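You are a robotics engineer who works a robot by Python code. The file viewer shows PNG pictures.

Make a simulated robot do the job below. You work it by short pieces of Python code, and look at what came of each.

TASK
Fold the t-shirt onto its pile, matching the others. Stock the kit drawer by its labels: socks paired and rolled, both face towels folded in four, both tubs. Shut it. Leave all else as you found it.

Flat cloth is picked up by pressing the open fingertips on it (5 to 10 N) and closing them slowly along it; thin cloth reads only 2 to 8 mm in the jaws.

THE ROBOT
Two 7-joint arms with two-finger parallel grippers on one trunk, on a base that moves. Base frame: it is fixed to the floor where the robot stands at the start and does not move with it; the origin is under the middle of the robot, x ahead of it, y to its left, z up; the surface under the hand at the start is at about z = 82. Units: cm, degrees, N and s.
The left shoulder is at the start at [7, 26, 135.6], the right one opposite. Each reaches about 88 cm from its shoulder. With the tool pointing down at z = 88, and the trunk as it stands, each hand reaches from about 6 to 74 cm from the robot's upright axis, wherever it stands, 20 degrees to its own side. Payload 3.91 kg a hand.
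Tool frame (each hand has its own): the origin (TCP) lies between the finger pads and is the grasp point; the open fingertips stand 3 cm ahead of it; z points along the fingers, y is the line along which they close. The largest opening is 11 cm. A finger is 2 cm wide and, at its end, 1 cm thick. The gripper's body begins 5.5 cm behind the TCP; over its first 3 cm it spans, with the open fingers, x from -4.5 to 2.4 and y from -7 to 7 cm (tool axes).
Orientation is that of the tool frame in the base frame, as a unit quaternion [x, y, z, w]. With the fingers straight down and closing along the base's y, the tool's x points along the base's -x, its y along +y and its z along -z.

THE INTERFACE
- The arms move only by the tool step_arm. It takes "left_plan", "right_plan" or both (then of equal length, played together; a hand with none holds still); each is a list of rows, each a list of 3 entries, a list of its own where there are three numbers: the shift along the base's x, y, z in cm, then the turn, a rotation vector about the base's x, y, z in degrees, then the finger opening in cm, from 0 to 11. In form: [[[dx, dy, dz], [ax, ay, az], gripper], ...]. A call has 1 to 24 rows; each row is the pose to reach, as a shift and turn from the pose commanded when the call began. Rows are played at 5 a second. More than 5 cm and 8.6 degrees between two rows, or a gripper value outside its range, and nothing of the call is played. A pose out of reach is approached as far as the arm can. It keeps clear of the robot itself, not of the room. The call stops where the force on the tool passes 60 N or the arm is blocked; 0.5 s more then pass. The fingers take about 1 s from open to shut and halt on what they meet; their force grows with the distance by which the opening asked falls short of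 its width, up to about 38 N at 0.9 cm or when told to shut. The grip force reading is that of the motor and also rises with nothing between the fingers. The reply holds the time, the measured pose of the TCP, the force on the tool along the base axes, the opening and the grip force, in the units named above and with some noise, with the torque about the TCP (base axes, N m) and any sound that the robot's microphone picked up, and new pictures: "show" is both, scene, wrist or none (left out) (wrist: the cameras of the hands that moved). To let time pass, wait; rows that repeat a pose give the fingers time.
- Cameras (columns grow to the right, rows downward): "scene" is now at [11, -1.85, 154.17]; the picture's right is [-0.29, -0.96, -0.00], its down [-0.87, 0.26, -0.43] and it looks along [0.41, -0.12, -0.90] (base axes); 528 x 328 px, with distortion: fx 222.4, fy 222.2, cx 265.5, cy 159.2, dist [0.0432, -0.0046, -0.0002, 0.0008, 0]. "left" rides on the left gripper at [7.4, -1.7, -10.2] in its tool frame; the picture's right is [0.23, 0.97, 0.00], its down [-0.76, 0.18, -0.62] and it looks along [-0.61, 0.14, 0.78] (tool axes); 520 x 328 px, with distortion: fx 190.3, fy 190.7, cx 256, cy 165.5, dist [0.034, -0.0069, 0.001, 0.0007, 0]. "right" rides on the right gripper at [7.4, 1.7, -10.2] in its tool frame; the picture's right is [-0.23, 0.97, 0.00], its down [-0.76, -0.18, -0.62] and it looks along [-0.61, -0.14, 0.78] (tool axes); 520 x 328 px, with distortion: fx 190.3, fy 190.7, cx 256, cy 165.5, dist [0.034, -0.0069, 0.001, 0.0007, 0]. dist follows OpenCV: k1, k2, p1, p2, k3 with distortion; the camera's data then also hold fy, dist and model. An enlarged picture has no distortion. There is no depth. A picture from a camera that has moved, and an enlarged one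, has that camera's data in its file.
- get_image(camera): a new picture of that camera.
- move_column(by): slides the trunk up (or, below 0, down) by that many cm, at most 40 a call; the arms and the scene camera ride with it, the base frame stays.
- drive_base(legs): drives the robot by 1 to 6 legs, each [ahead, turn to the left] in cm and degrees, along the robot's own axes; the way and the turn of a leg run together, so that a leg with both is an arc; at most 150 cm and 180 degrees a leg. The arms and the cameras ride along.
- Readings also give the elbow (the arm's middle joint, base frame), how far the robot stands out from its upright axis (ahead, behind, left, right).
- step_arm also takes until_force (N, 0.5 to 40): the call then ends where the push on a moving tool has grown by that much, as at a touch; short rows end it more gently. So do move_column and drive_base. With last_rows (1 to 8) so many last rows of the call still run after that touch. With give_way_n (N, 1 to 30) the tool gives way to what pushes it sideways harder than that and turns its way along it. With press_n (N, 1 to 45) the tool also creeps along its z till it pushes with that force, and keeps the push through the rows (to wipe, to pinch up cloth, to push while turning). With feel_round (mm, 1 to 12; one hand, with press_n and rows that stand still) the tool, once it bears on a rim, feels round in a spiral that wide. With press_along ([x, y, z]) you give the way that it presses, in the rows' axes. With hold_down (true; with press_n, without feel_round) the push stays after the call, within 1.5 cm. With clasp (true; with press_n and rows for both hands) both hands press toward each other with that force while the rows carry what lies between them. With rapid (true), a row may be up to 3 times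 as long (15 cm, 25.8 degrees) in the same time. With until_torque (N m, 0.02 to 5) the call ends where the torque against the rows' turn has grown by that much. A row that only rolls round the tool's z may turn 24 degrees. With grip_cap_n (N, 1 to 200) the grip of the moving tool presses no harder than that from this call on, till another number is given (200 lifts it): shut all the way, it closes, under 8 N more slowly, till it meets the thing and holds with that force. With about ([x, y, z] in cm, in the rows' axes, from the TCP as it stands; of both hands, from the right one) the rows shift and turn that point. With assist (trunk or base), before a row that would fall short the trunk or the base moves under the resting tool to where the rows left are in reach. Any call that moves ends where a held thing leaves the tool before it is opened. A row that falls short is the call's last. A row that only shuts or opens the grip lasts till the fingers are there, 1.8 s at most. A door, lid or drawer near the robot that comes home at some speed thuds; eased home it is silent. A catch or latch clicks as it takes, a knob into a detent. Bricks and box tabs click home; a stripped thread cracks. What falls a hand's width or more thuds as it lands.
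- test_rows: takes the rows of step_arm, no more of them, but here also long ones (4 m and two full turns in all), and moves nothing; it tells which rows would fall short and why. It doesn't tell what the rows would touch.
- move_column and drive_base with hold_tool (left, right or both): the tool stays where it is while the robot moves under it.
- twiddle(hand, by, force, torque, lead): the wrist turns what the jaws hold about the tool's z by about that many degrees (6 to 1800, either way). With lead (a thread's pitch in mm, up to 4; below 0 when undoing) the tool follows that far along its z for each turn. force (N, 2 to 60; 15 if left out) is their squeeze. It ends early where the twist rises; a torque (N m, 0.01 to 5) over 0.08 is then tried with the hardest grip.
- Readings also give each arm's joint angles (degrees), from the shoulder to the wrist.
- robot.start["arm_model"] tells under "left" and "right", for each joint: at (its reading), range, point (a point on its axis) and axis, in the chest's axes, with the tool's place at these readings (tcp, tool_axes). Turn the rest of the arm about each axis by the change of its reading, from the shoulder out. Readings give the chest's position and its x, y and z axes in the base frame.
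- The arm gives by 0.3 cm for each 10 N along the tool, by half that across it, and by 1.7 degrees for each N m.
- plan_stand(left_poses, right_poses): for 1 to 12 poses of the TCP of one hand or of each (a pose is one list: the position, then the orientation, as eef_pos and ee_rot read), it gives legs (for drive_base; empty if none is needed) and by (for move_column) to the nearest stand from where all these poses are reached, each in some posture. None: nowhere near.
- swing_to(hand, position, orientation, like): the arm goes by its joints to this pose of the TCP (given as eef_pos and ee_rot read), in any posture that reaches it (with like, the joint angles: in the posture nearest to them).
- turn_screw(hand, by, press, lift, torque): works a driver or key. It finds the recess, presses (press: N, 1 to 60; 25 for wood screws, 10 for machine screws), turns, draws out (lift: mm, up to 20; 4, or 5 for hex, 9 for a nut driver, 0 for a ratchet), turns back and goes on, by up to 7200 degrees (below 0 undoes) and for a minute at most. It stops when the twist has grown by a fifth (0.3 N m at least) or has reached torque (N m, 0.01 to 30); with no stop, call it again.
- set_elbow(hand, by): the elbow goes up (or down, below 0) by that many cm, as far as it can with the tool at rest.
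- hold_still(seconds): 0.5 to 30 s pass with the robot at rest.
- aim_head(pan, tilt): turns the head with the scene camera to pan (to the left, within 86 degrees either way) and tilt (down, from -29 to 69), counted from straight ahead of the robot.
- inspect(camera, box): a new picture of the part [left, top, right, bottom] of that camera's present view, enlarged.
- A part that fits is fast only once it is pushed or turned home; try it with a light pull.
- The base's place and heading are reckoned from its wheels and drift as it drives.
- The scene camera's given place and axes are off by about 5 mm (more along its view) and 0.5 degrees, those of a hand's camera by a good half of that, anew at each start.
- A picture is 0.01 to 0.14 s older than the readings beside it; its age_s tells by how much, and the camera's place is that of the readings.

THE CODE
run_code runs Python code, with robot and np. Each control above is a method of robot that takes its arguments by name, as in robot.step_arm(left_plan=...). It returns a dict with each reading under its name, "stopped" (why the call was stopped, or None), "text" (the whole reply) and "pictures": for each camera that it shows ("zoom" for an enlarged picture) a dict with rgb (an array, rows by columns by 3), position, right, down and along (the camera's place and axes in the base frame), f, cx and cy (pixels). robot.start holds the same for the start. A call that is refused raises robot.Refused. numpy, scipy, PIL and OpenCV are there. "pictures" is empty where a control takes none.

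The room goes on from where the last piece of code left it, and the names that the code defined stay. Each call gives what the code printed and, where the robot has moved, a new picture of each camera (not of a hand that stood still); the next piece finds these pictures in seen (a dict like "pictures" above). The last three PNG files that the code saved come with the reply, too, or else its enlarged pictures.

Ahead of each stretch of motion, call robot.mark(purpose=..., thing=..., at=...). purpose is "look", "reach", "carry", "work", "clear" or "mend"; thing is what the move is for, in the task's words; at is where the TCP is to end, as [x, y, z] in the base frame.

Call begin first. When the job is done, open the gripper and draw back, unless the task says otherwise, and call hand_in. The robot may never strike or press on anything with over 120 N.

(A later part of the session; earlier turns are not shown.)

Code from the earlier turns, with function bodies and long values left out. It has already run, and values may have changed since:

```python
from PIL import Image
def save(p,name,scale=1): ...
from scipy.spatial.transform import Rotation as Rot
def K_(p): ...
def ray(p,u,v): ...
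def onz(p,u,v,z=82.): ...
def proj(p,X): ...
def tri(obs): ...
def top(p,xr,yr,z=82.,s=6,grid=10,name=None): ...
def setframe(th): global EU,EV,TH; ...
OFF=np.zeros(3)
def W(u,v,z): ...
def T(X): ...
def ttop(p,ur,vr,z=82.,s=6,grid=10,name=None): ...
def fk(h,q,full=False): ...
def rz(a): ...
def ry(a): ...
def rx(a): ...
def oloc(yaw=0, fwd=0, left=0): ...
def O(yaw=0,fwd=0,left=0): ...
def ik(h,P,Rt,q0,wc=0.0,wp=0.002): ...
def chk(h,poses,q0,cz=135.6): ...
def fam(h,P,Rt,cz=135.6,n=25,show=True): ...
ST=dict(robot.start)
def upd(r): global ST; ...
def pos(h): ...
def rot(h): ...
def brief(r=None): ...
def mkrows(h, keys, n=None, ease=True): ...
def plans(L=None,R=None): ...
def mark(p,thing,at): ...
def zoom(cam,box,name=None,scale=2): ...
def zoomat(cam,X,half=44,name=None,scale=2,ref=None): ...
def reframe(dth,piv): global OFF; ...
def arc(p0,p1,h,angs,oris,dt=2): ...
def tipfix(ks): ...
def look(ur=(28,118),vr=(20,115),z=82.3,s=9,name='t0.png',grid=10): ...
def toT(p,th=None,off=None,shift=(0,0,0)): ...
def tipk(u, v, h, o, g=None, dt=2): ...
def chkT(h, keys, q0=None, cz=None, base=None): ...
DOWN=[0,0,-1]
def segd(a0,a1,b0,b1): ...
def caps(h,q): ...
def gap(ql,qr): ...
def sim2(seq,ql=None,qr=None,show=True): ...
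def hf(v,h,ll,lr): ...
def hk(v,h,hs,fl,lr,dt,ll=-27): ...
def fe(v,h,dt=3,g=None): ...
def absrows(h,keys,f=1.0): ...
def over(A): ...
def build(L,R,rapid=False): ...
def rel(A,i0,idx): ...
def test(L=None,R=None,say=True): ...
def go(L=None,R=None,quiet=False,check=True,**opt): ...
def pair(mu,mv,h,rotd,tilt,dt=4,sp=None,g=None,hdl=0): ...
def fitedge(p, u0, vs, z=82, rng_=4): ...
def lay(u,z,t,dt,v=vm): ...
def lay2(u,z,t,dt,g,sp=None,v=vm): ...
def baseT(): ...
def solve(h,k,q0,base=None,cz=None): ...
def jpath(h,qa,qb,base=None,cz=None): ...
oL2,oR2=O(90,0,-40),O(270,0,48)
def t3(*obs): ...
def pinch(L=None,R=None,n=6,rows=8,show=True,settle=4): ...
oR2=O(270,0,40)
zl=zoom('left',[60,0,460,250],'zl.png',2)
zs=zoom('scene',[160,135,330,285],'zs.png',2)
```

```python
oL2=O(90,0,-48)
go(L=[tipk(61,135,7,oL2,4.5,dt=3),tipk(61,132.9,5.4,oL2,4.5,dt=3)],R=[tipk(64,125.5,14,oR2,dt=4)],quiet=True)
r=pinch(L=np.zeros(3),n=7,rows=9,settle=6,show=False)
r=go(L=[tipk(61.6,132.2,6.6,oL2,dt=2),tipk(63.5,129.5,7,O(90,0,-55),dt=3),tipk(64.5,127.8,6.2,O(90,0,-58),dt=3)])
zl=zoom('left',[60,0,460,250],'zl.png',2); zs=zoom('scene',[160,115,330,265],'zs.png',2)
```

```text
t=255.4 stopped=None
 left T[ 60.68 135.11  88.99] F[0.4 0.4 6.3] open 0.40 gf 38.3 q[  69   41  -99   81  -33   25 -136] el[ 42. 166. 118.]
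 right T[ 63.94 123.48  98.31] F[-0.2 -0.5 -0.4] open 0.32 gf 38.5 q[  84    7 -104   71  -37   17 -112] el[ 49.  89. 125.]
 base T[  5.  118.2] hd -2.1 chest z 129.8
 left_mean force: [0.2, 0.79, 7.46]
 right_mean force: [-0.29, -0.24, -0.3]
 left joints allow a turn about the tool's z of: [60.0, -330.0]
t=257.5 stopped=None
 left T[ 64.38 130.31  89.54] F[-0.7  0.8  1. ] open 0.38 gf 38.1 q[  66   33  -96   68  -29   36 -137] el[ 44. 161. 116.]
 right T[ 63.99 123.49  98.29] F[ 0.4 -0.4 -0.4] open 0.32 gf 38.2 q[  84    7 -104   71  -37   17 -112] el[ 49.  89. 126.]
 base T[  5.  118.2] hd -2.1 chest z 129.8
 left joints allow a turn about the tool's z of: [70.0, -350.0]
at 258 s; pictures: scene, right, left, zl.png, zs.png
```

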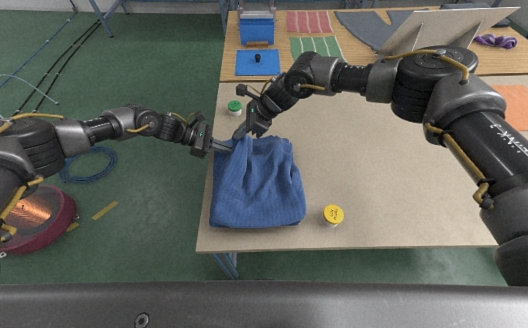

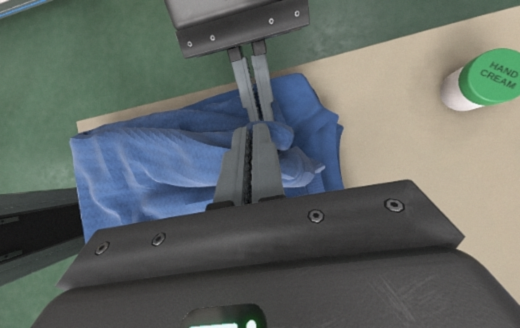

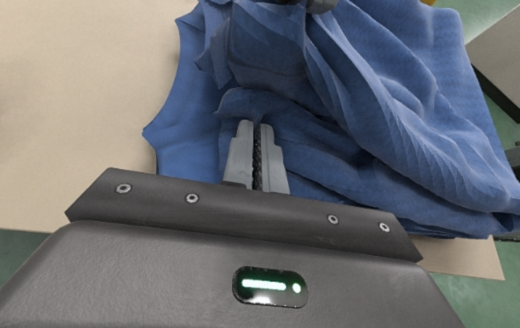

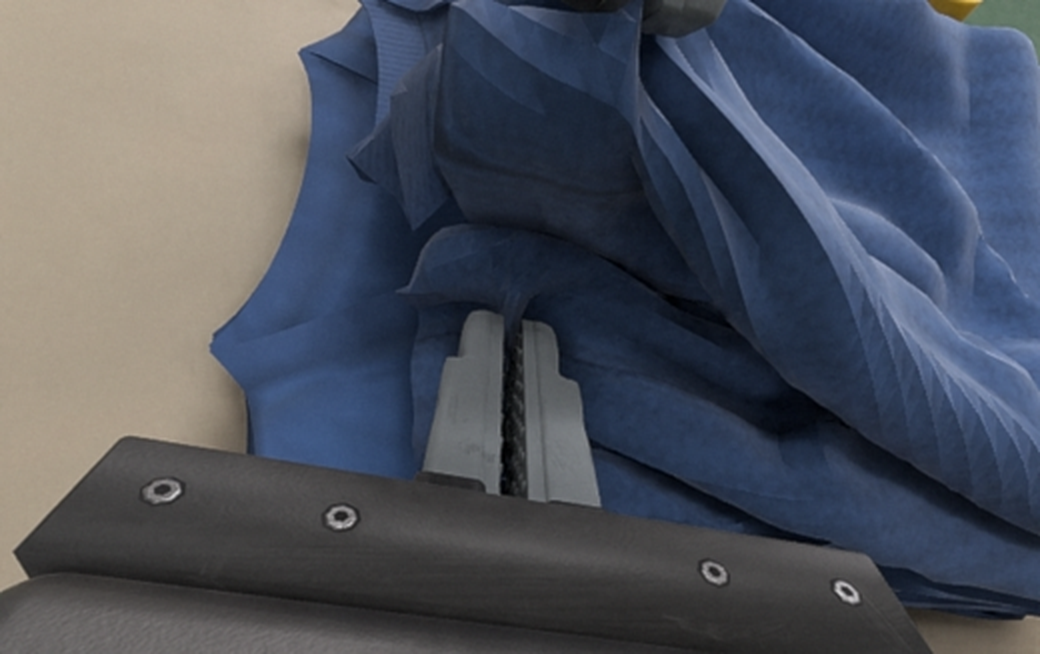

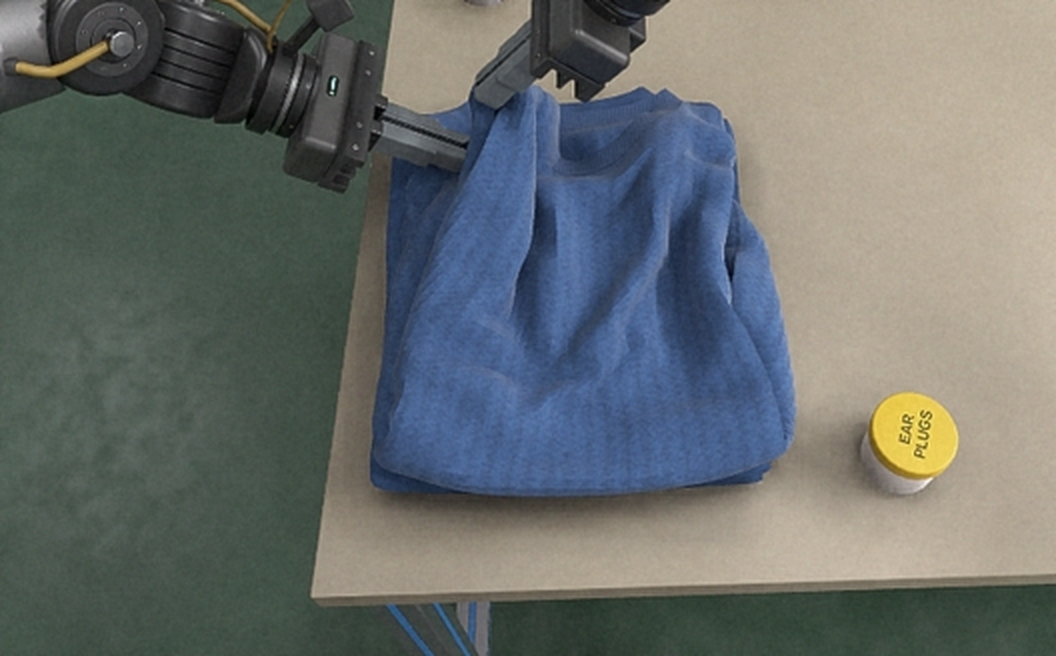

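```python
o5=O(90,0,-58)
go(L=[tipk(64.4,128.3,5.9,o5,dt=2),tipk(64.4,128.5,6.0,o5,2.5,dt=4),tipk(63.5,139,10.5,o5,3,dt=4)],quiet=True)
go(R=[tipk(65.3,131.5,10.5,oR2,dt=3),tipk(66,134.6,6.8,oR2,dt=3),tipk(66,134.6,6.0,oR2,dt=2),tipk(66.2,134.5,5.9,oR2,4,dt=4)],L=[tipk(62,147,13,O(90,10,-40),6,dt=6)],quiet=True)
mark('clear','t-shirt',W(50,100,100))
r=go(R=[tipk(65,131,11,oR2,4.5,dt=3),tipk(58,112,16,O(270,5,28),7,dt=6),tipk(48,97,14,O(270,5,10),9,dt=5)])
zs=zoom('scene',[170,115,340,260],'zs.png',2)
ttop(zs,[30,85],[95,145],z=86.5,s=12,grid=5,name='t0.png')
```

```text
t=290.6 stopped=None
 left T[ 61.49 148.9   97.21] F[-0.2  0.  -0.4] open 6.02 gf 0.0 q[  80   59  -99   92  -40   21 -138] el[ 35. 174. 125.]
 right T[47.74 96.44 99.  ] F[-0.3 -0.2 -0.3] open 9.02 gf 0.0 q[  97   38 -113  126  -61  -10  -97] el[ 42.  70. 133.]
 base T[  5.  118.2] hd -2.1 chest z 129.8
 right joints allow a turn about the tool's z of: [270.0, -70.0]
at 291 s; pictures: scene, right, left, zs.png, t0.png
```

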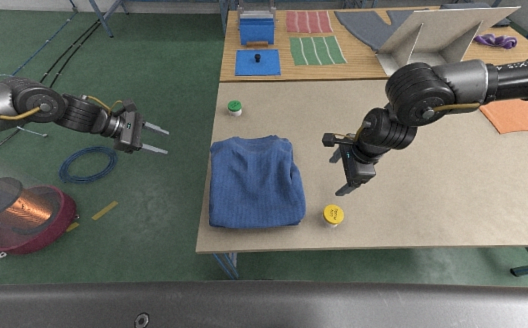

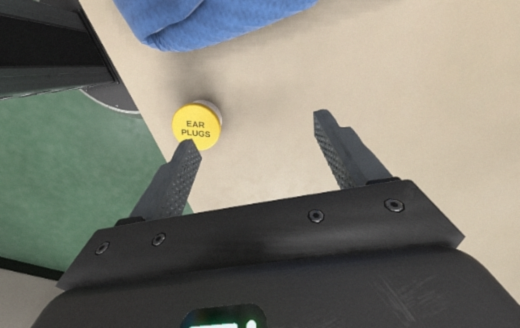

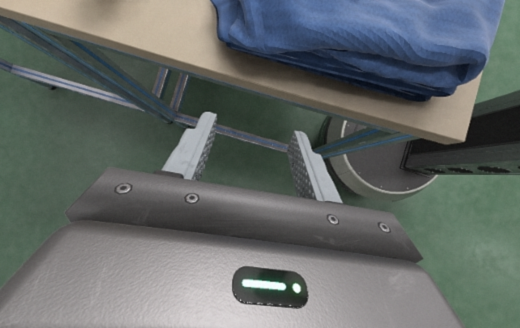

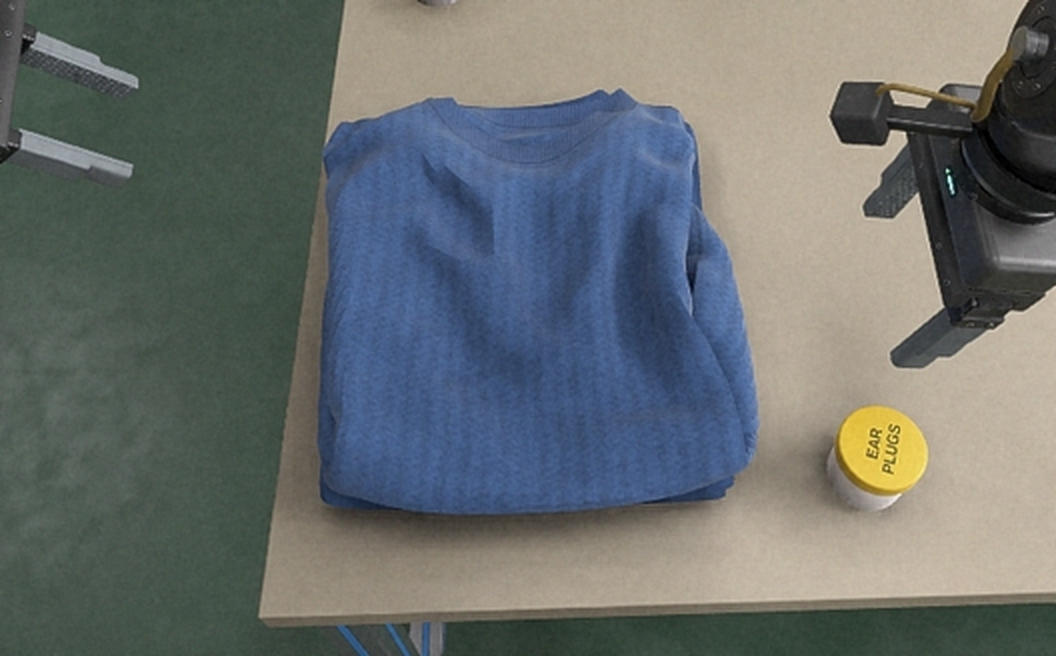

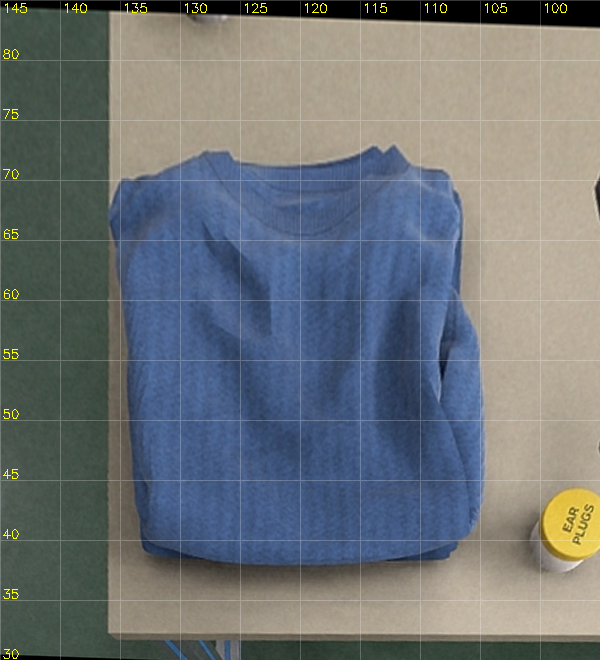

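```python
Lw=robot.get_image(camera='left')['pictures']['left']
zl=zoom('left',[200,0,520,200],'zl.png',2)
Sx=robot.get_image(camera='scene')['pictures']['scene']
print('green',T(onz(Sx,234.5,105,86.8)),'yellow',T(onz(Sx,334,213,86.8)))
t3((Sx,334,213),(seen['right'],196,127))
mark('reach','tubs',W(89.7,128.2,86))
r=upd(robot.drive_base(legs=[[0,-31]]))
r=go(L=[tipk(82,128,14,O(150,22,-8),9,dt=7),tipk(88,128.2,8,O(170,30,0),9,dt=4)],R=[tipk(41.4,96.9,9,O(235,0,0),9,dt=9)])
```

```text
green [ 89.32 128.13  86.8 ] yellow [41.47 96.85 86.8 ]
[40.99 97.15 88.04] [0.11 0.11]
t=296.8 stopped=None
 left T[ 86.48 128.2   92.62] F[-0.6  0.4 -0.1] open 9.02 gf 0.1 q[ 76  54 -95  76 -53 -28 -51] el[ 61. 147. 124.]
 right T[41.37 96.93 94.01] F[-0.5  0.5 -0.1] open 9.02 gf 0.1 q[  91   -5 -111   98  -69   -2  -76] el[ 31.  77. 129.]
 base T[  4.8 117.9] hd -33.1 chest z 129.8
 left joints allow a turn about the tool's z of: [140.0, -360.0]
 right joints allow a turn about the tool's z of: [250.0, -110.0]
at 297 s; pictures: scene, right, left, zl.png
```

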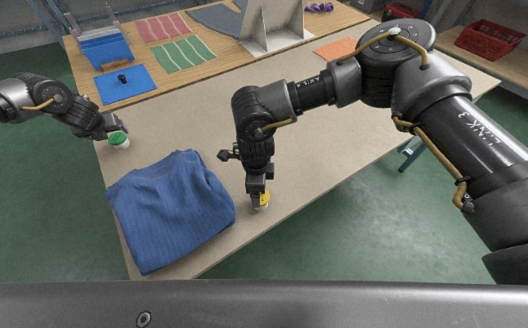

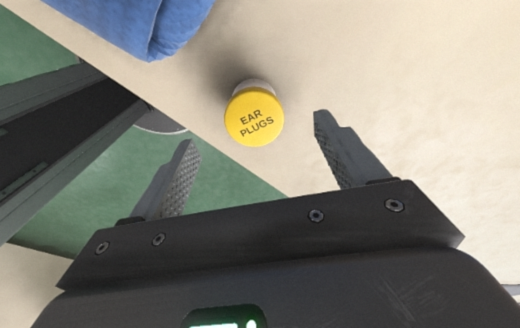

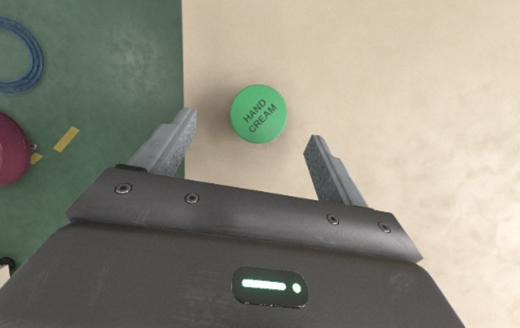

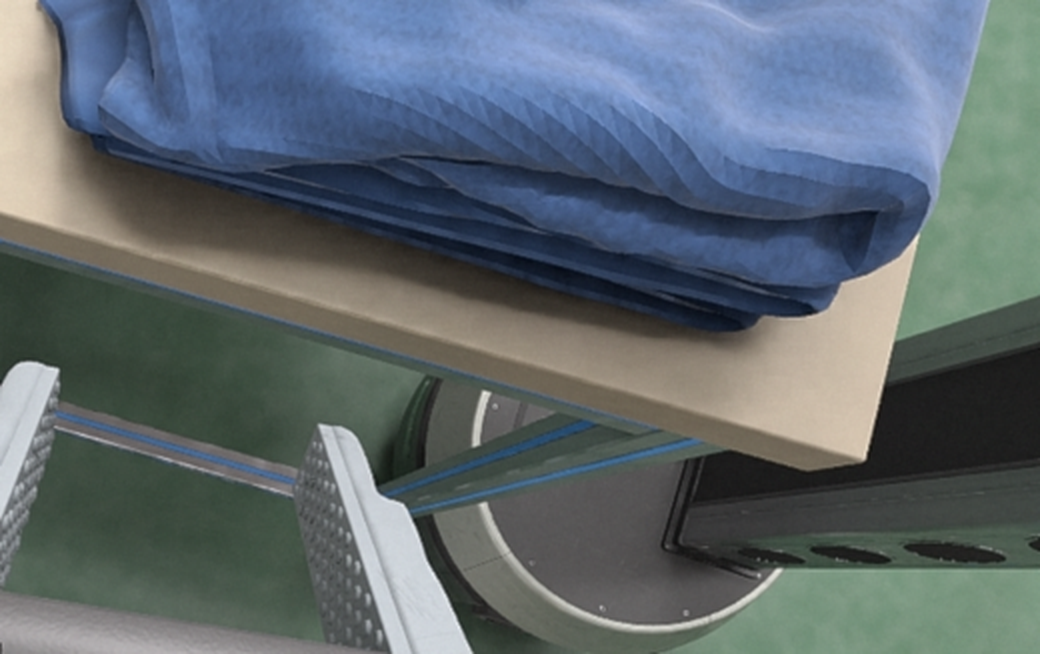

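```python
Lw,Rw,Sx=seen['left'],seen['right'],seen['scene']
t3((Lw,259,113),(Sx,117.5,137.5))
g=T(onz(Lw,259,113,86.6)); y=T(onz(Rw,254,119.5,86.6)); print(g,y)
print('lid dia',np.linalg.norm(onz(Lw,231,113,86.4)-onz(Lw,287,113,86.4)),np.linalg.norm(onz(Rw,224,119,86.4)-onz(Rw,284,119,86.4)))
oG=O(170,30,0); oY=O(235,0,0)
pG=W(g[0]-0.4,g[1],86.0); pY=W(y[0],y[1],86.2)
go(L=[(pG-4*oG.apply([0,0,1]),oG,9,3),(pG,oG,8.5,3)],R=[(pY+[0,0,4],oY,9,3),(pY,oY,8.5,3)],quiet=True)
r=go(L=[(None,None,0,1)],R=[(None,None,0,1)],grip_cap_n=14,check=False)
```

```text
[ 90.3  127.57  86.14] [0.47 0.47]
[ 90.12 128.04  86.6 ] [40.62 96.58 86.6 ]
lid dia 5.396988061586973 5.988955813457735
t=302.2 stopped=None
 left T[ 89.76 128.07  86.01] F[-0.4  0.6 -0.3] open 5.69 gf 11.3 q[ 70  46 -97  56 -42 -20 -60] el[ 61. 143. 120.]
 right T[40.7  96.56 86.19] F[-1.  -0.2  0.6] open 5.66 gf 11.3 q[  82   -6 -117   91  -64   -8  -81] el[ 31.  78. 123.]
 base T[  4.8 117.9] hd -33.1 chest z 129.8
 left_mean force: [-0.61, 0.4, -0.18]
 right_mean force: [-0.48, -0.01, 0.11]
 left joints allow a turn about the tool's z of: [140.0, -360.0]
 right joints allow a turn about the tool's z of: [260.0, -100.0]
at 302 s; pictures: scene, right, left
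```

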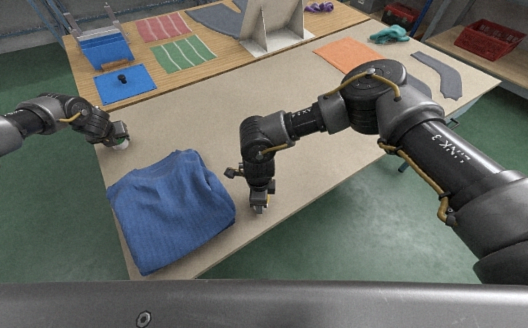

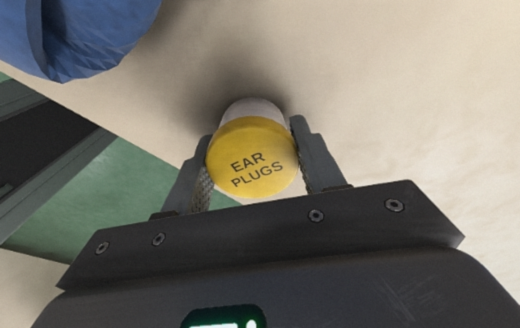

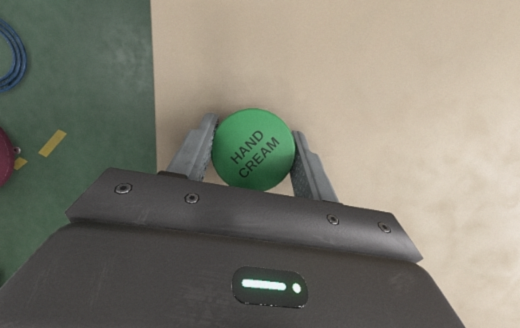

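```python
def RB(x,y,z):
    b=ST['robot x, y, heading']; return np.array([b[0],b[1],0])+rz(b[2]).apply([x,y,z])
mark('carry','tubs',W(54,49,86))
oG2=rz(-62)*oG
r=go(L=[(pos('left')+[0,0,5],oG,None,3),(RB(58,40,99),rz(-30)*oG,None,5),(RB(44,30,97),oG2,None,6)],R=[(pos('right')+[0,0,5],oY,None,3),(RB(38,9,96),oY,None,6)])
r=upd(robot.drive_base(legs=[[0,-51.5],[96,0],[0,84.5]])); brief()
Sx=robot.get_image(camera='scene')['pictures']['scene']
ttop(Sx,[20,120],[-45,75],s=8,name='t0.png')
```

```text
t=305.5 stopped=None
 left T[ 57.95 118.95  97.1 ] F[-0.7  0.2 -1.2] open 5.69 gf 11.7 q[ 78  64 -98 133 -51 -34 -74] el[ 59. 153. 125.]
 right T[ 41.48 104.7   95.96] F[ 0.   0.2 -0.4] open 5.66 gf 10.9 q[  91  -15 -107   95  -72    0  -68] el[ 33.  84. 130.]
 base T[  4.8 117.9] hd -33.1 chest z 129.8
 left joints allow a turn about the tool's z of: [90.0, -240.0]
 right joints allow a turn about the tool's z of: [240.0, -110.0]
t=316.6 stopped=None
 left T[57.53 53.21 97.1 ] F[-0.6  0.  -1.3] open 5.69 gf 11.7 q[ 78  64 -98 133 -51 -34 -74] el[ 39.  82. 125.]
 right T[51.64 32.25 95.95] F[-0.4 -0.3 -0.1] open 5.66 gf 11.3 q[  91  -15 -107   95  -72    0  -69] el[ 57.  10. 130.]
 base T[13.6 23.6] hd 0.3 chest z 129.8
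at 317 s; pictures: scene, right, left, t0.png
```

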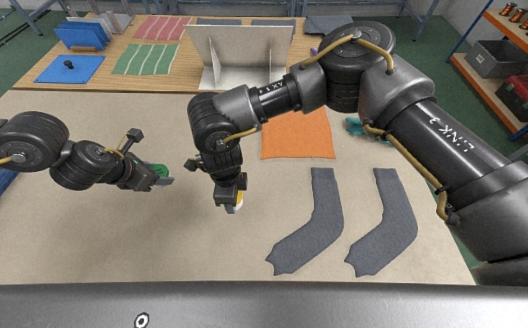

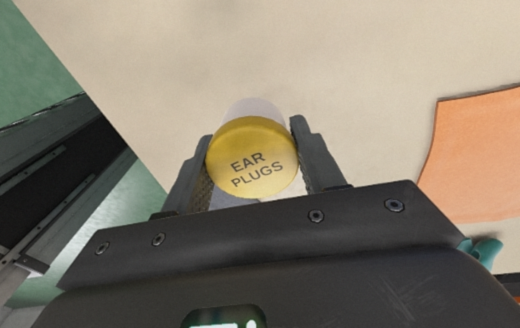

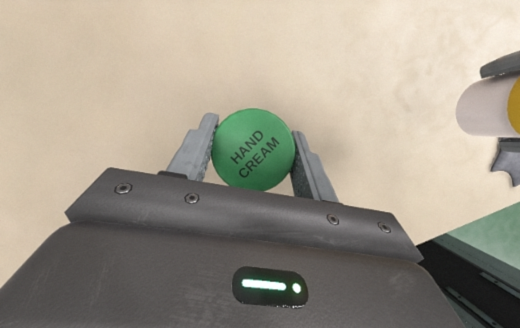

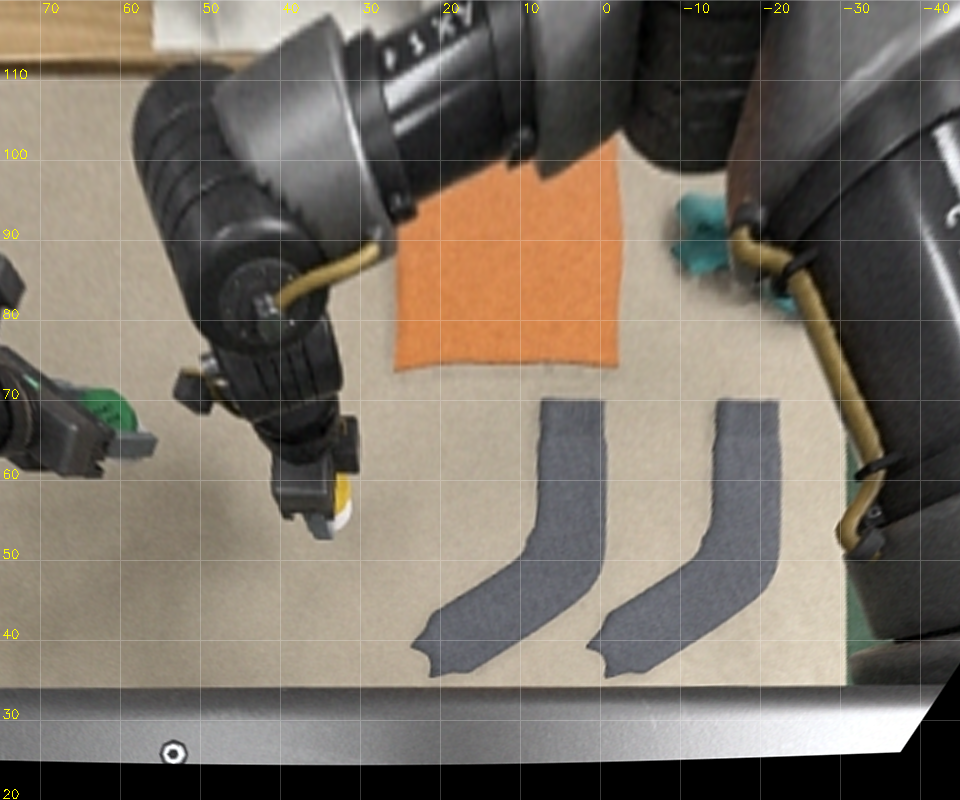

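```python
OFF=OFF-1.8*EU
print(baseT(),T(pos('left')),T(pos('right')))
oL,oR=rot('left'),rot('right')
Lk=[(W(50,52,92),oL,None,4),(W(47,51,87),oL,None,3)]; Rk=[(W(48,35.5,92),oR,None,4),(W(46.5,36,87.2),oR,None,3)]
go(L=Lk,R=Rk,quiet=True)
go(L=[(W(47,51,85.95),oL,None,3)],R=[(W(46.5,36,86.15),oR,None,3)])
mark('clear','tubs',W(47,45,97))
go(L=[(None,None,8.5,1)],R=[(None,None,8.5,1)],check=False,quiet=True,grip_cap_n=200)
r=go(L=[(pos('left')+[0,0,5]-1.5*oL.apply([0,0,1]),oL,8.5,3),(W(46,48,98),oL,7,3)],R=[(pos('right')+[0,0,6],oR,8.5,3),(W(52,22,97),O(200),6,5)])
Sx=robot.get_image(camera='scene')['pictures']['scene']
```

```text
(np.float64(15.440666611726074), np.float64(23.571280864388157), np.float64(0.2729300539542656)) [59.33 53.21 97.1 ] [53.44 32.25 95.95]
t=320.5 stopped=None
 left T[47.   51.05 86.03] F[-0.5  0.1 -1.2] open 5.69 gf 11.6 q[  38   67  -96  136   -8  -54 -115] el[ 33.  83. 116.]
 right T[46.47 36.03 86.2 ] F[-0.3  0.1  0.5] open 5.66 gf 11.6 q[  76  -24 -113   87  -72  -12  -67] el[ 55.  15. 120.]
 base T[15.4 23.6] hd 0.3 chest z 129.8
 left joints allow a turn about the tool's z of: [50.0, -280.0]
 right joints allow a turn about the tool's z of: [240.0, -100.0]
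Traceback (most recent call last):
  File "code71", line 10, in <module>
    r=go(L=[(pos('left')+[0,0,5]-1.5*oL.apply([0,0,1]),oL,8.5,3),(W(46,48,98),oL,7,3)],R=[(pos('right')+[0,0,6],oR,8.5,3),(W(52,22,97),O(200),6,5)])
  File "code38", line 30, in go
    if 'every row is in reach' not in t: raise RuntimeError(t)
                                         ^^^^^^^^^^^^^^^^^^^^^
RuntimeError: left hand would fall short: row 5, 6, 7, 8, 9, 10, 11, 12, 13, 14 (row 5: joint 4 at its end (1 is at the shoulder); short by 1.2 cm and 0.0 degrees; the last pose is in reach with the trunk moved by 10.0 cm; with assist the robot looks for a place from which the rows are in reach)
at 321 s; pictures: scene, right, left
```

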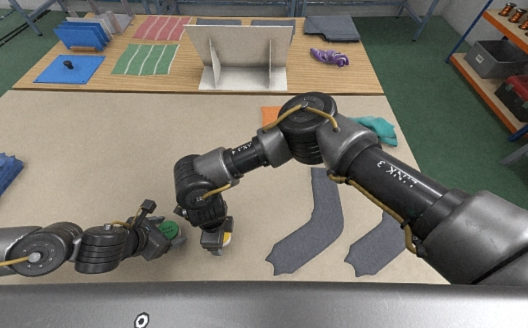

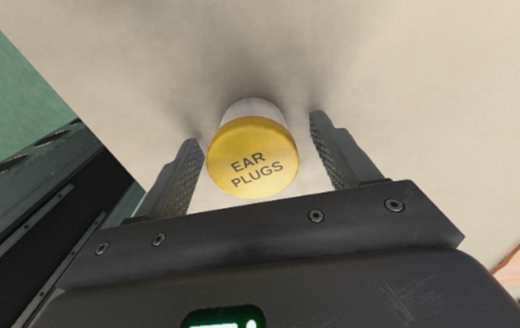

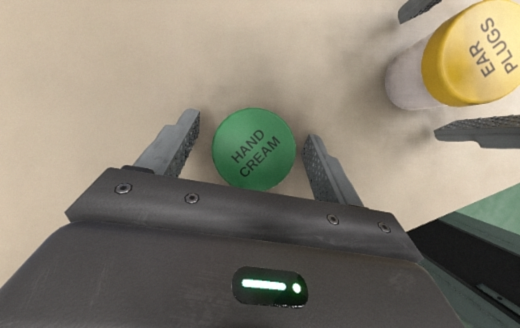

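```python
go(L=[(pos('left')+[0,0,3]+0.5*EU,oL,8.5,2),(W(49,50,92.5),O(115,10,-10),8.5,3),(W(50,44,97),O(150,0,0),7,4)],R=[(pos('right')+[0,0,6],oR,8.5,3),(W(58,20,96),O(275),6,6)],quiet=True)
mark('reach','socks',W(41,-2.5,85.5))
r=upd(robot.drive_base(legs=[[0,-27]]))
r=go(L=[tipk(46,10,8,O(185),5,dt=5),tipk(41,-2.3,4,O(210),4,dt=6)],R=[tipk(64,-10,8,O(265),5,dt=5),tipk(69,-18.4,4,O(270),4,dt=6)])
Lw=robot.get_image(camera='left')['pictures']['left']; Rw=robot.get_image(camera='right')['pictures']['right']
a=ttop(Lw,[30,60],[-15,30],z=82.4,s=14,grid=5); b=ttop(Rw,[50,80],[-30,15],z=82.4,s=14,grid=5)
Image.fromarray(np.hstack([a,b])).save('t0.png')
```

```text
t=331.4 stopped=None
 left T[40.96 -2.24 88.98] F[-0.2  0.5 -0.1] open 4.01 gf 0.1 q[  82  -22 -112   88  -71   -7   77] el[ 56.  14. 124.]
 right T[ 68.93 -18.36  88.96] F[-0.5  0.4  0.3] open 4.18 gf 0.0 q[  86   -5 -138   38  -52   32 -150] el[ 46. -15. 125.]
 base T[15.4 23.6] hd -26.9 chest z 129.8
 left joints allow a turn about the tool's z of: [250.0, -100.0]
 right joints allow a turn about the tool's z of: [70.0, -30.0]
at 331 s; pictures: scene, right, left, t0.png
```

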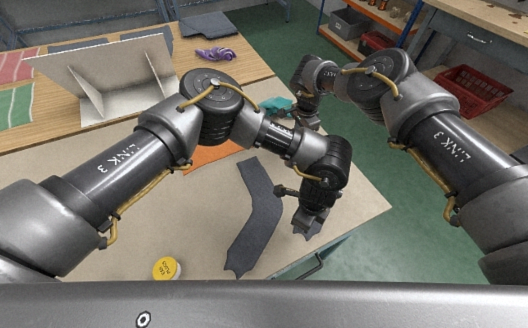

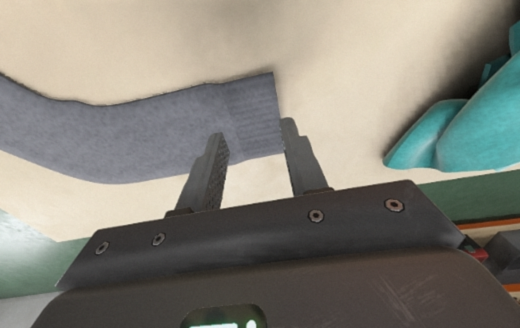

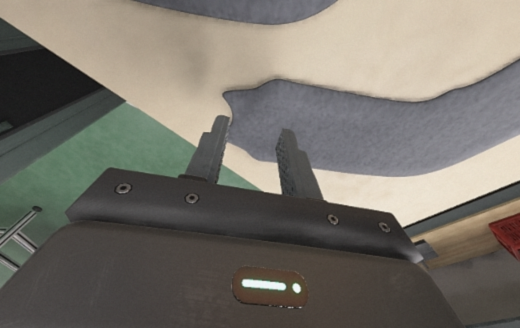

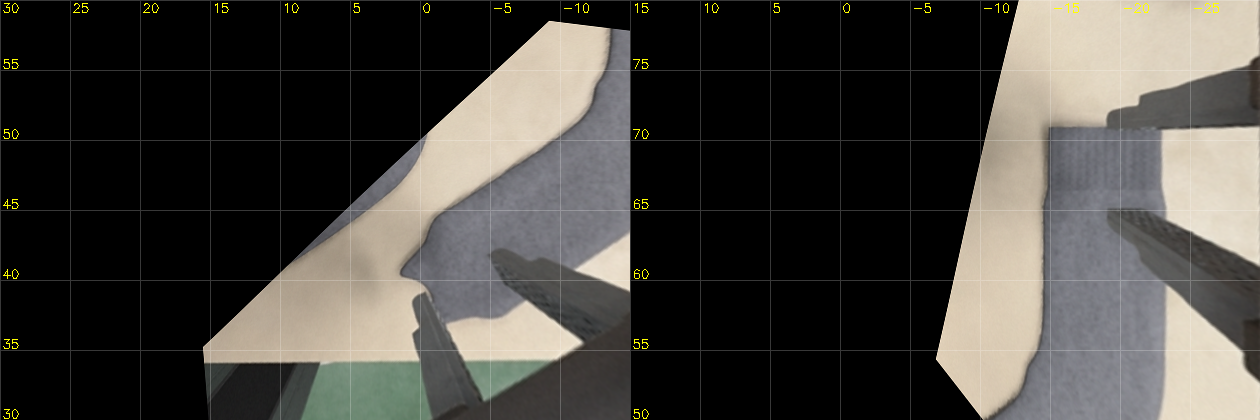

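```python
oLs=O(212); oRs=O(270)
Lk=[tipk(40.6,-3.3,1.0,oLs,4.5,dt=3)];Rk=[tipk(67.7,-18.9,1.0,oRs,4.5,dt=3)]
t=test(L=Lk,R=Rk)
if 'every' not in t:
    r=upd(robot.drive_base(legs=[[0,-5]],hold_tool='both'))
go(L=Lk,R=Rk,quiet=True)
fd=0.55*EU-0.83*EV
r=pinch(L=1.2*fd,R=-1.2*EU,n=7,rows=8,settle=5)
```

```text
TEST(3 rows): every row is in reach
t=337.7 stopped=None
 left T[41.2  -4.31 85.21] F[0.1 1.4 6.9] open 0.31 gf 38.5 q[  77  -24 -116   77  -68   -7   71] el[ 54.  13. 121.]
 right T[ 66.53 -18.85  85.28] F[-0.8  0.4  8.1] open 0.31 gf 37.9 q[  84   -1 -136   44  -50   26 -149] el[ 45. -17. 123.]
 base T[15.4 23.6] hd -26.9 chest z 129.8
 left_mean force: [-0.37, 1.3, 6.48]
 right_mean force: [-0.24, 0.45, 6.47]
 left joints allow a turn about the tool's z of: [240.0, -110.0]
 right joints allow a turn about the tool's z of: [120.0, -30.0]
at 338 s; pictures: scene, right, left, zl.png, zr.png
```

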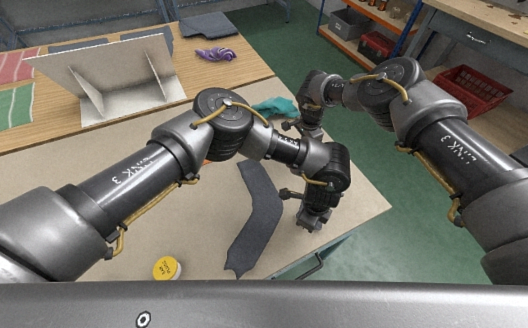

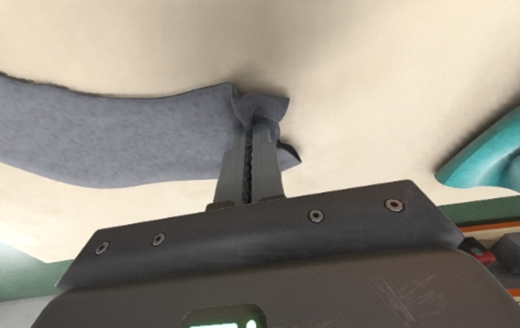

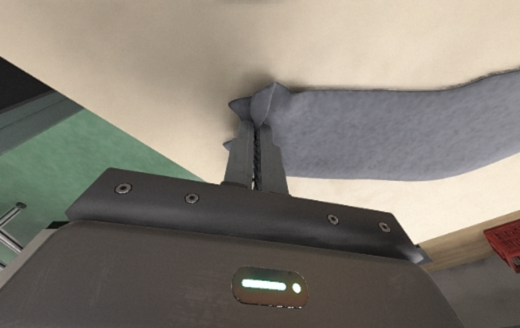

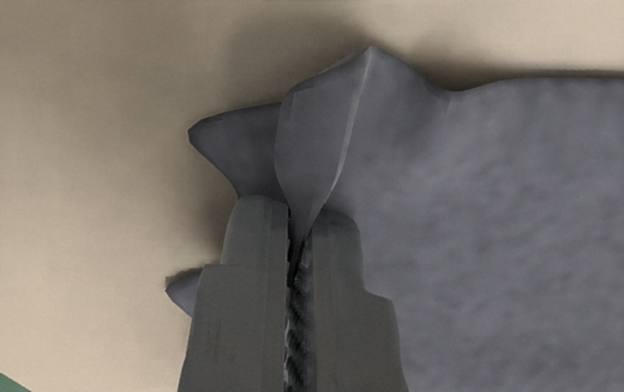

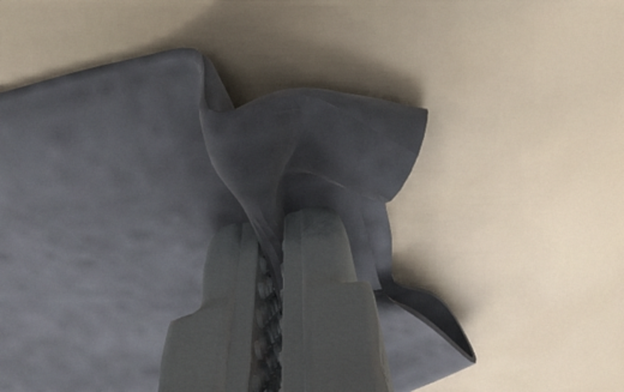

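```python
l0,r0=T(pos('left')),T(pos('right'))
def sk(du,dv,h,dt,g=None): return tipk(l0[0]+du,l0[1]+dv,h,oLs,g,dt),tipk(r0[0]+du,r0[1]+dv,h,oRs,g,dt)
mark('carry','socks',W(l0[0],l0[1]+21.8,86))
ks=[sk(-0.3,0.5,2.5,2),sk(-2.5,6,9.5,4),sk(-3.8,13,10,3),sk(-1.8,18.3,5,4),sk(0,21.9,1.1,4)]
r=go(L=[k[0] for k in ks],R=[k[1] for k in ks])
Lw=robot.get_image(camera='left')['pictures']['left']; Rw=robot.get_image(camera='right')['pictures']['right']
zz=look(ur=(30,80),vr=(-20,35),s=12,grid=5)
```

```text
t=341.7 stopped=None
 left T[41.23 17.6  85.81] F[-0.2  0.4 -0.1] open 0.31 gf 37.6 q[  79   -6 -125  126  -68  -28   99] el[ 63.  21. 121.]
 right T[66.48  2.97 85.72] F[-0.2  0.3  0.2] open 0.31 gf 38.3 q[  82  -18 -126   50  -60   15 -133] el[ 47.  -6. 123.]
 base T[15.4 23.6] hd -26.9 chest z 129.8
 left joints allow a turn about the tool's z of: [270.0, -70.0]
 right joints allow a turn about the tool's z of: [360.0, -50.0]
at 342 s; pictures: scene, right, left, t0.png
```

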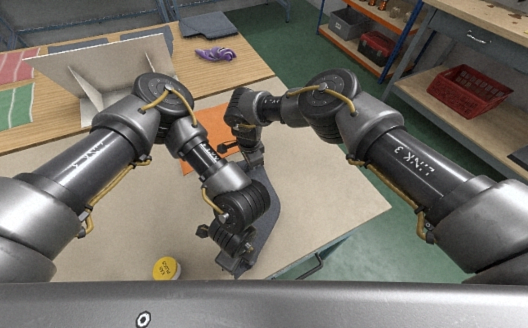

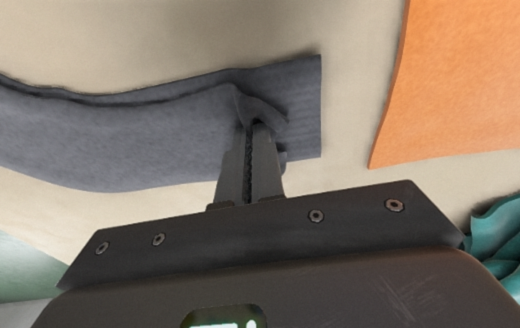

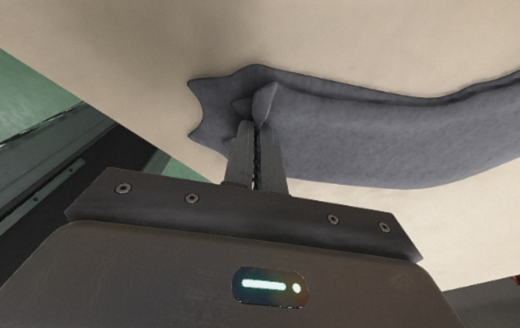

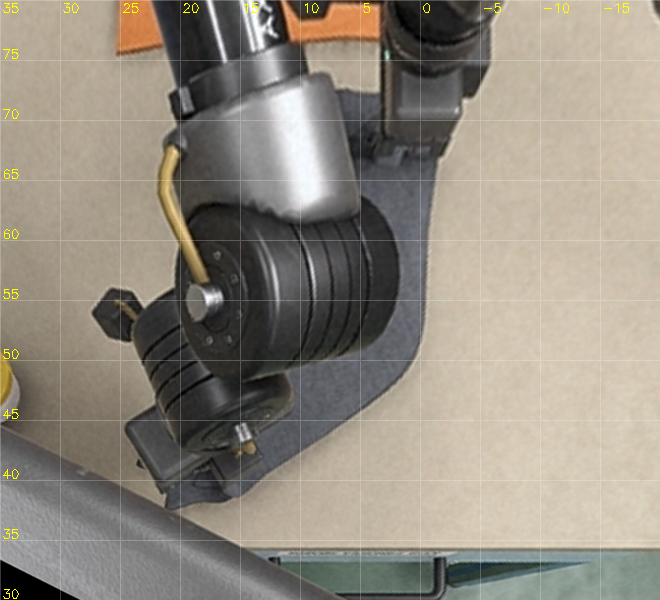

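```python
def sk2(du,dv,h,e,dt,g=None):
    a=np.array([l0[0]+du,l0[1]+dv])-e*np.array([0.55,-0.83]); return tipk(a[0],a[1],h,oLs,g,dt),tipk(r0[0]+du+e,r0[1]+dv,h,oRs,g,dt)
ks=[sk2(0.3,22.5,1.0,0.2,2),sk2(0.3,22.5,0.8,1.5,5,4),sk2(0.3,22.5,4,1.7,3,5)]
mark('clear','socks',W(66,3,92))
r=go(L=[k[0] for k in ks],R=[k[1] for k in ks]+[tipk(62,-8,12,O(270,5,25),6,dt=5)])
Lw=robot.get_image(camera='left')['pictures']['left']
ttop(Lw,[30,55],[0,30],z=82.5,s=20,grid=5,name='t0.png'); zl=zoom('left',[140,40,380,190],'zl.png',2)
```

```text
t=345.6 stopped=None
 left T[40.6  19.61 88.99] F[-0.2  0.6 -0.1] open 5.02 gf 0.0 q[  82   -7 -124  135  -70  -29  107] el[ 63.  21. 123.]
 right T[61.72 -9.24 96.73] F[-0.5  0.2 -0.2] open 6.07 gf 0.1 q[  89   20 -108   82  -52   18 -140] el[ 38. -29. 128.]
 base T[15.4 23.6] hd -26.9 chest z 129.9
 left joints allow a turn about the tool's z of: [280.0, -60.0]
 right joints allow a turn about the tool's z of: [320.0, -50.0]
at 346 s; pictures: scene, right, left, t0.png, zl.png
```

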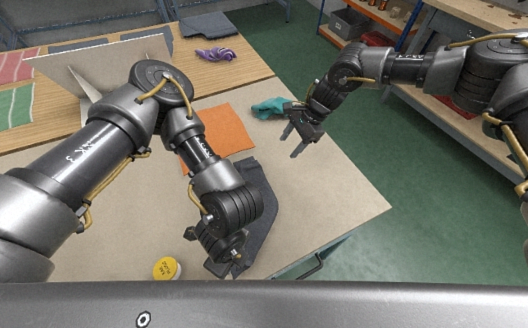

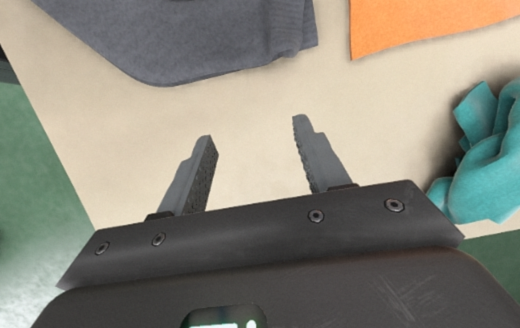

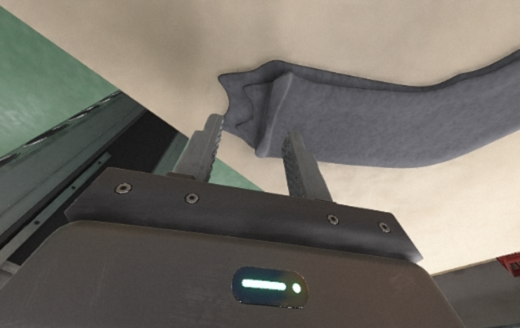

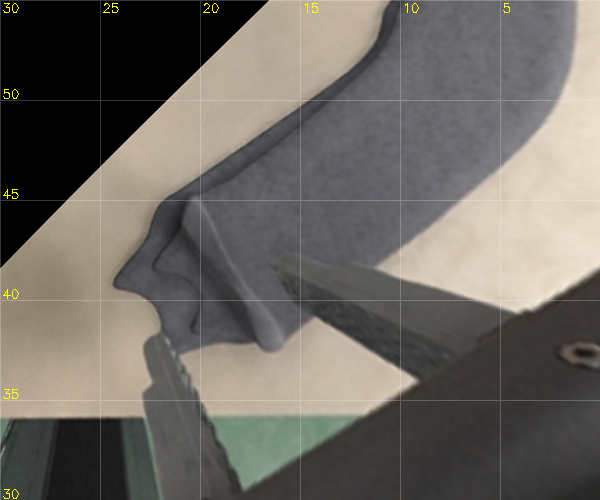

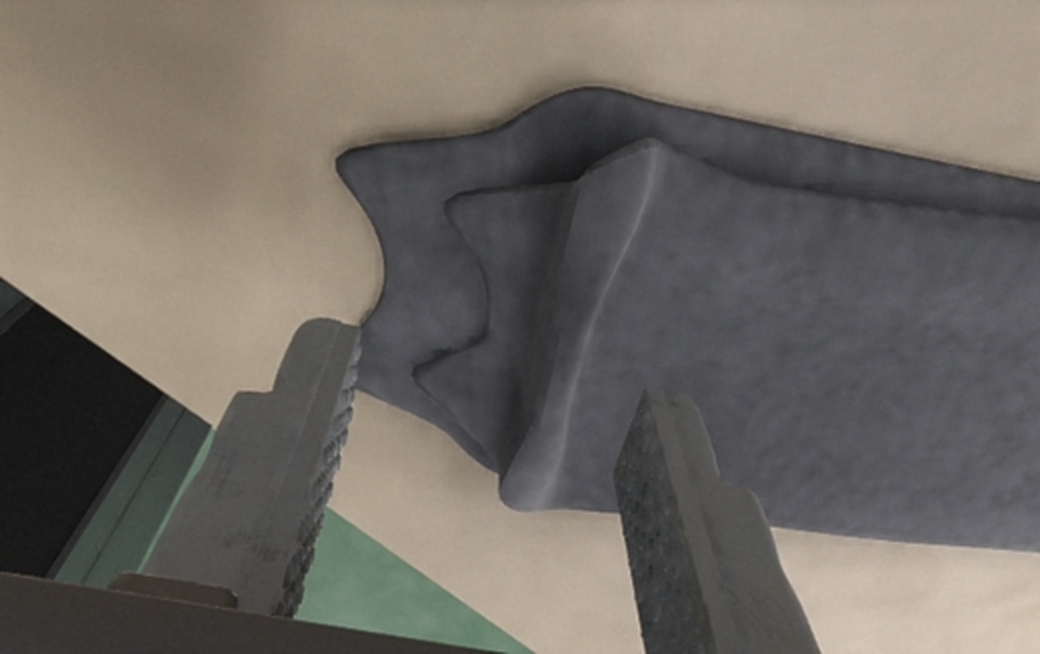

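```python
def lean(o,d,a):
    # lean the tool's tip toward base-frame horizontal direction d by a degrees
    d=np.array(d,float); d/=np.linalg.norm(d); return Rot.from_rotvec(np.cross([0,0,-1],d)*np.radians(a))*o
oT=lean(oLs,fd,3.5)
mark('reach','socks',W(41,19.3,85.5))
go(L=[tipk(41.05,19.3,1.1,oT,5.3,dt=3)],quiet=True)
r=pinch(L=1.6*fd,n=9,rows=10,settle=5,show=False)
l0=T(pos('left'))
r=go(L=[tipk(l0[0]+0.3,l0[1]-0.5,3,oLs,dt=2),tipk(l0[0]+4.5,l0[1]-6.5,10,oLs,dt=5)])
zs=zoom('scene',[190,150,340,290],'zs.png',2); zl=zoom('left',[140,20,420,200],'zl.png',2)
```

```text
t=350.5 stopped=None
 left T[41.82 18.13 85.3 ] F[0.5 1.1 9.9] open 0.46 gf 38.4 q[  78   -5 -127  128  -68  -34  100] el[ 63.  22. 120.]
 right T[61.71 -9.22 96.74] F[ 0.4  0.1 -0.1] open 6.07 gf 0.0 q[  89   20 -108   82  -52   18 -140] el[ 38. -29. 128.]
 base T[15.4 23.6] hd -26.9 chest z 129.8
 left_mean force: [-0.05, 1.05, 8.71]
 right_mean force: [0.31, -0.06, -0.17]
 left joints allow a turn about the tool's z of: [270.0, -70.0]
t=352.5 stopped=None
 left T[46.35 11.67 94.73] F[-0.2  0.6 -0.3] open 0.46 gf 38.3 q[  92   -2 -113  124  -69  -11   92] el[ 65.  23. 130.]
 right T[61.74 -9.23 96.72] F[ 0.4  0.3 -0.6] open 6.07 gf 0.0 q[  89   20 -108   82  -53   18 -140] el[ 38. -29. 128.]
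 base T[15.4 23.6] hd -26.9 chest z 129.8
 left joints allow a turn about the tool's z of: [260.0, -80.0]
at 353 s; pictures: scene, left, zs.png, zl.png
```

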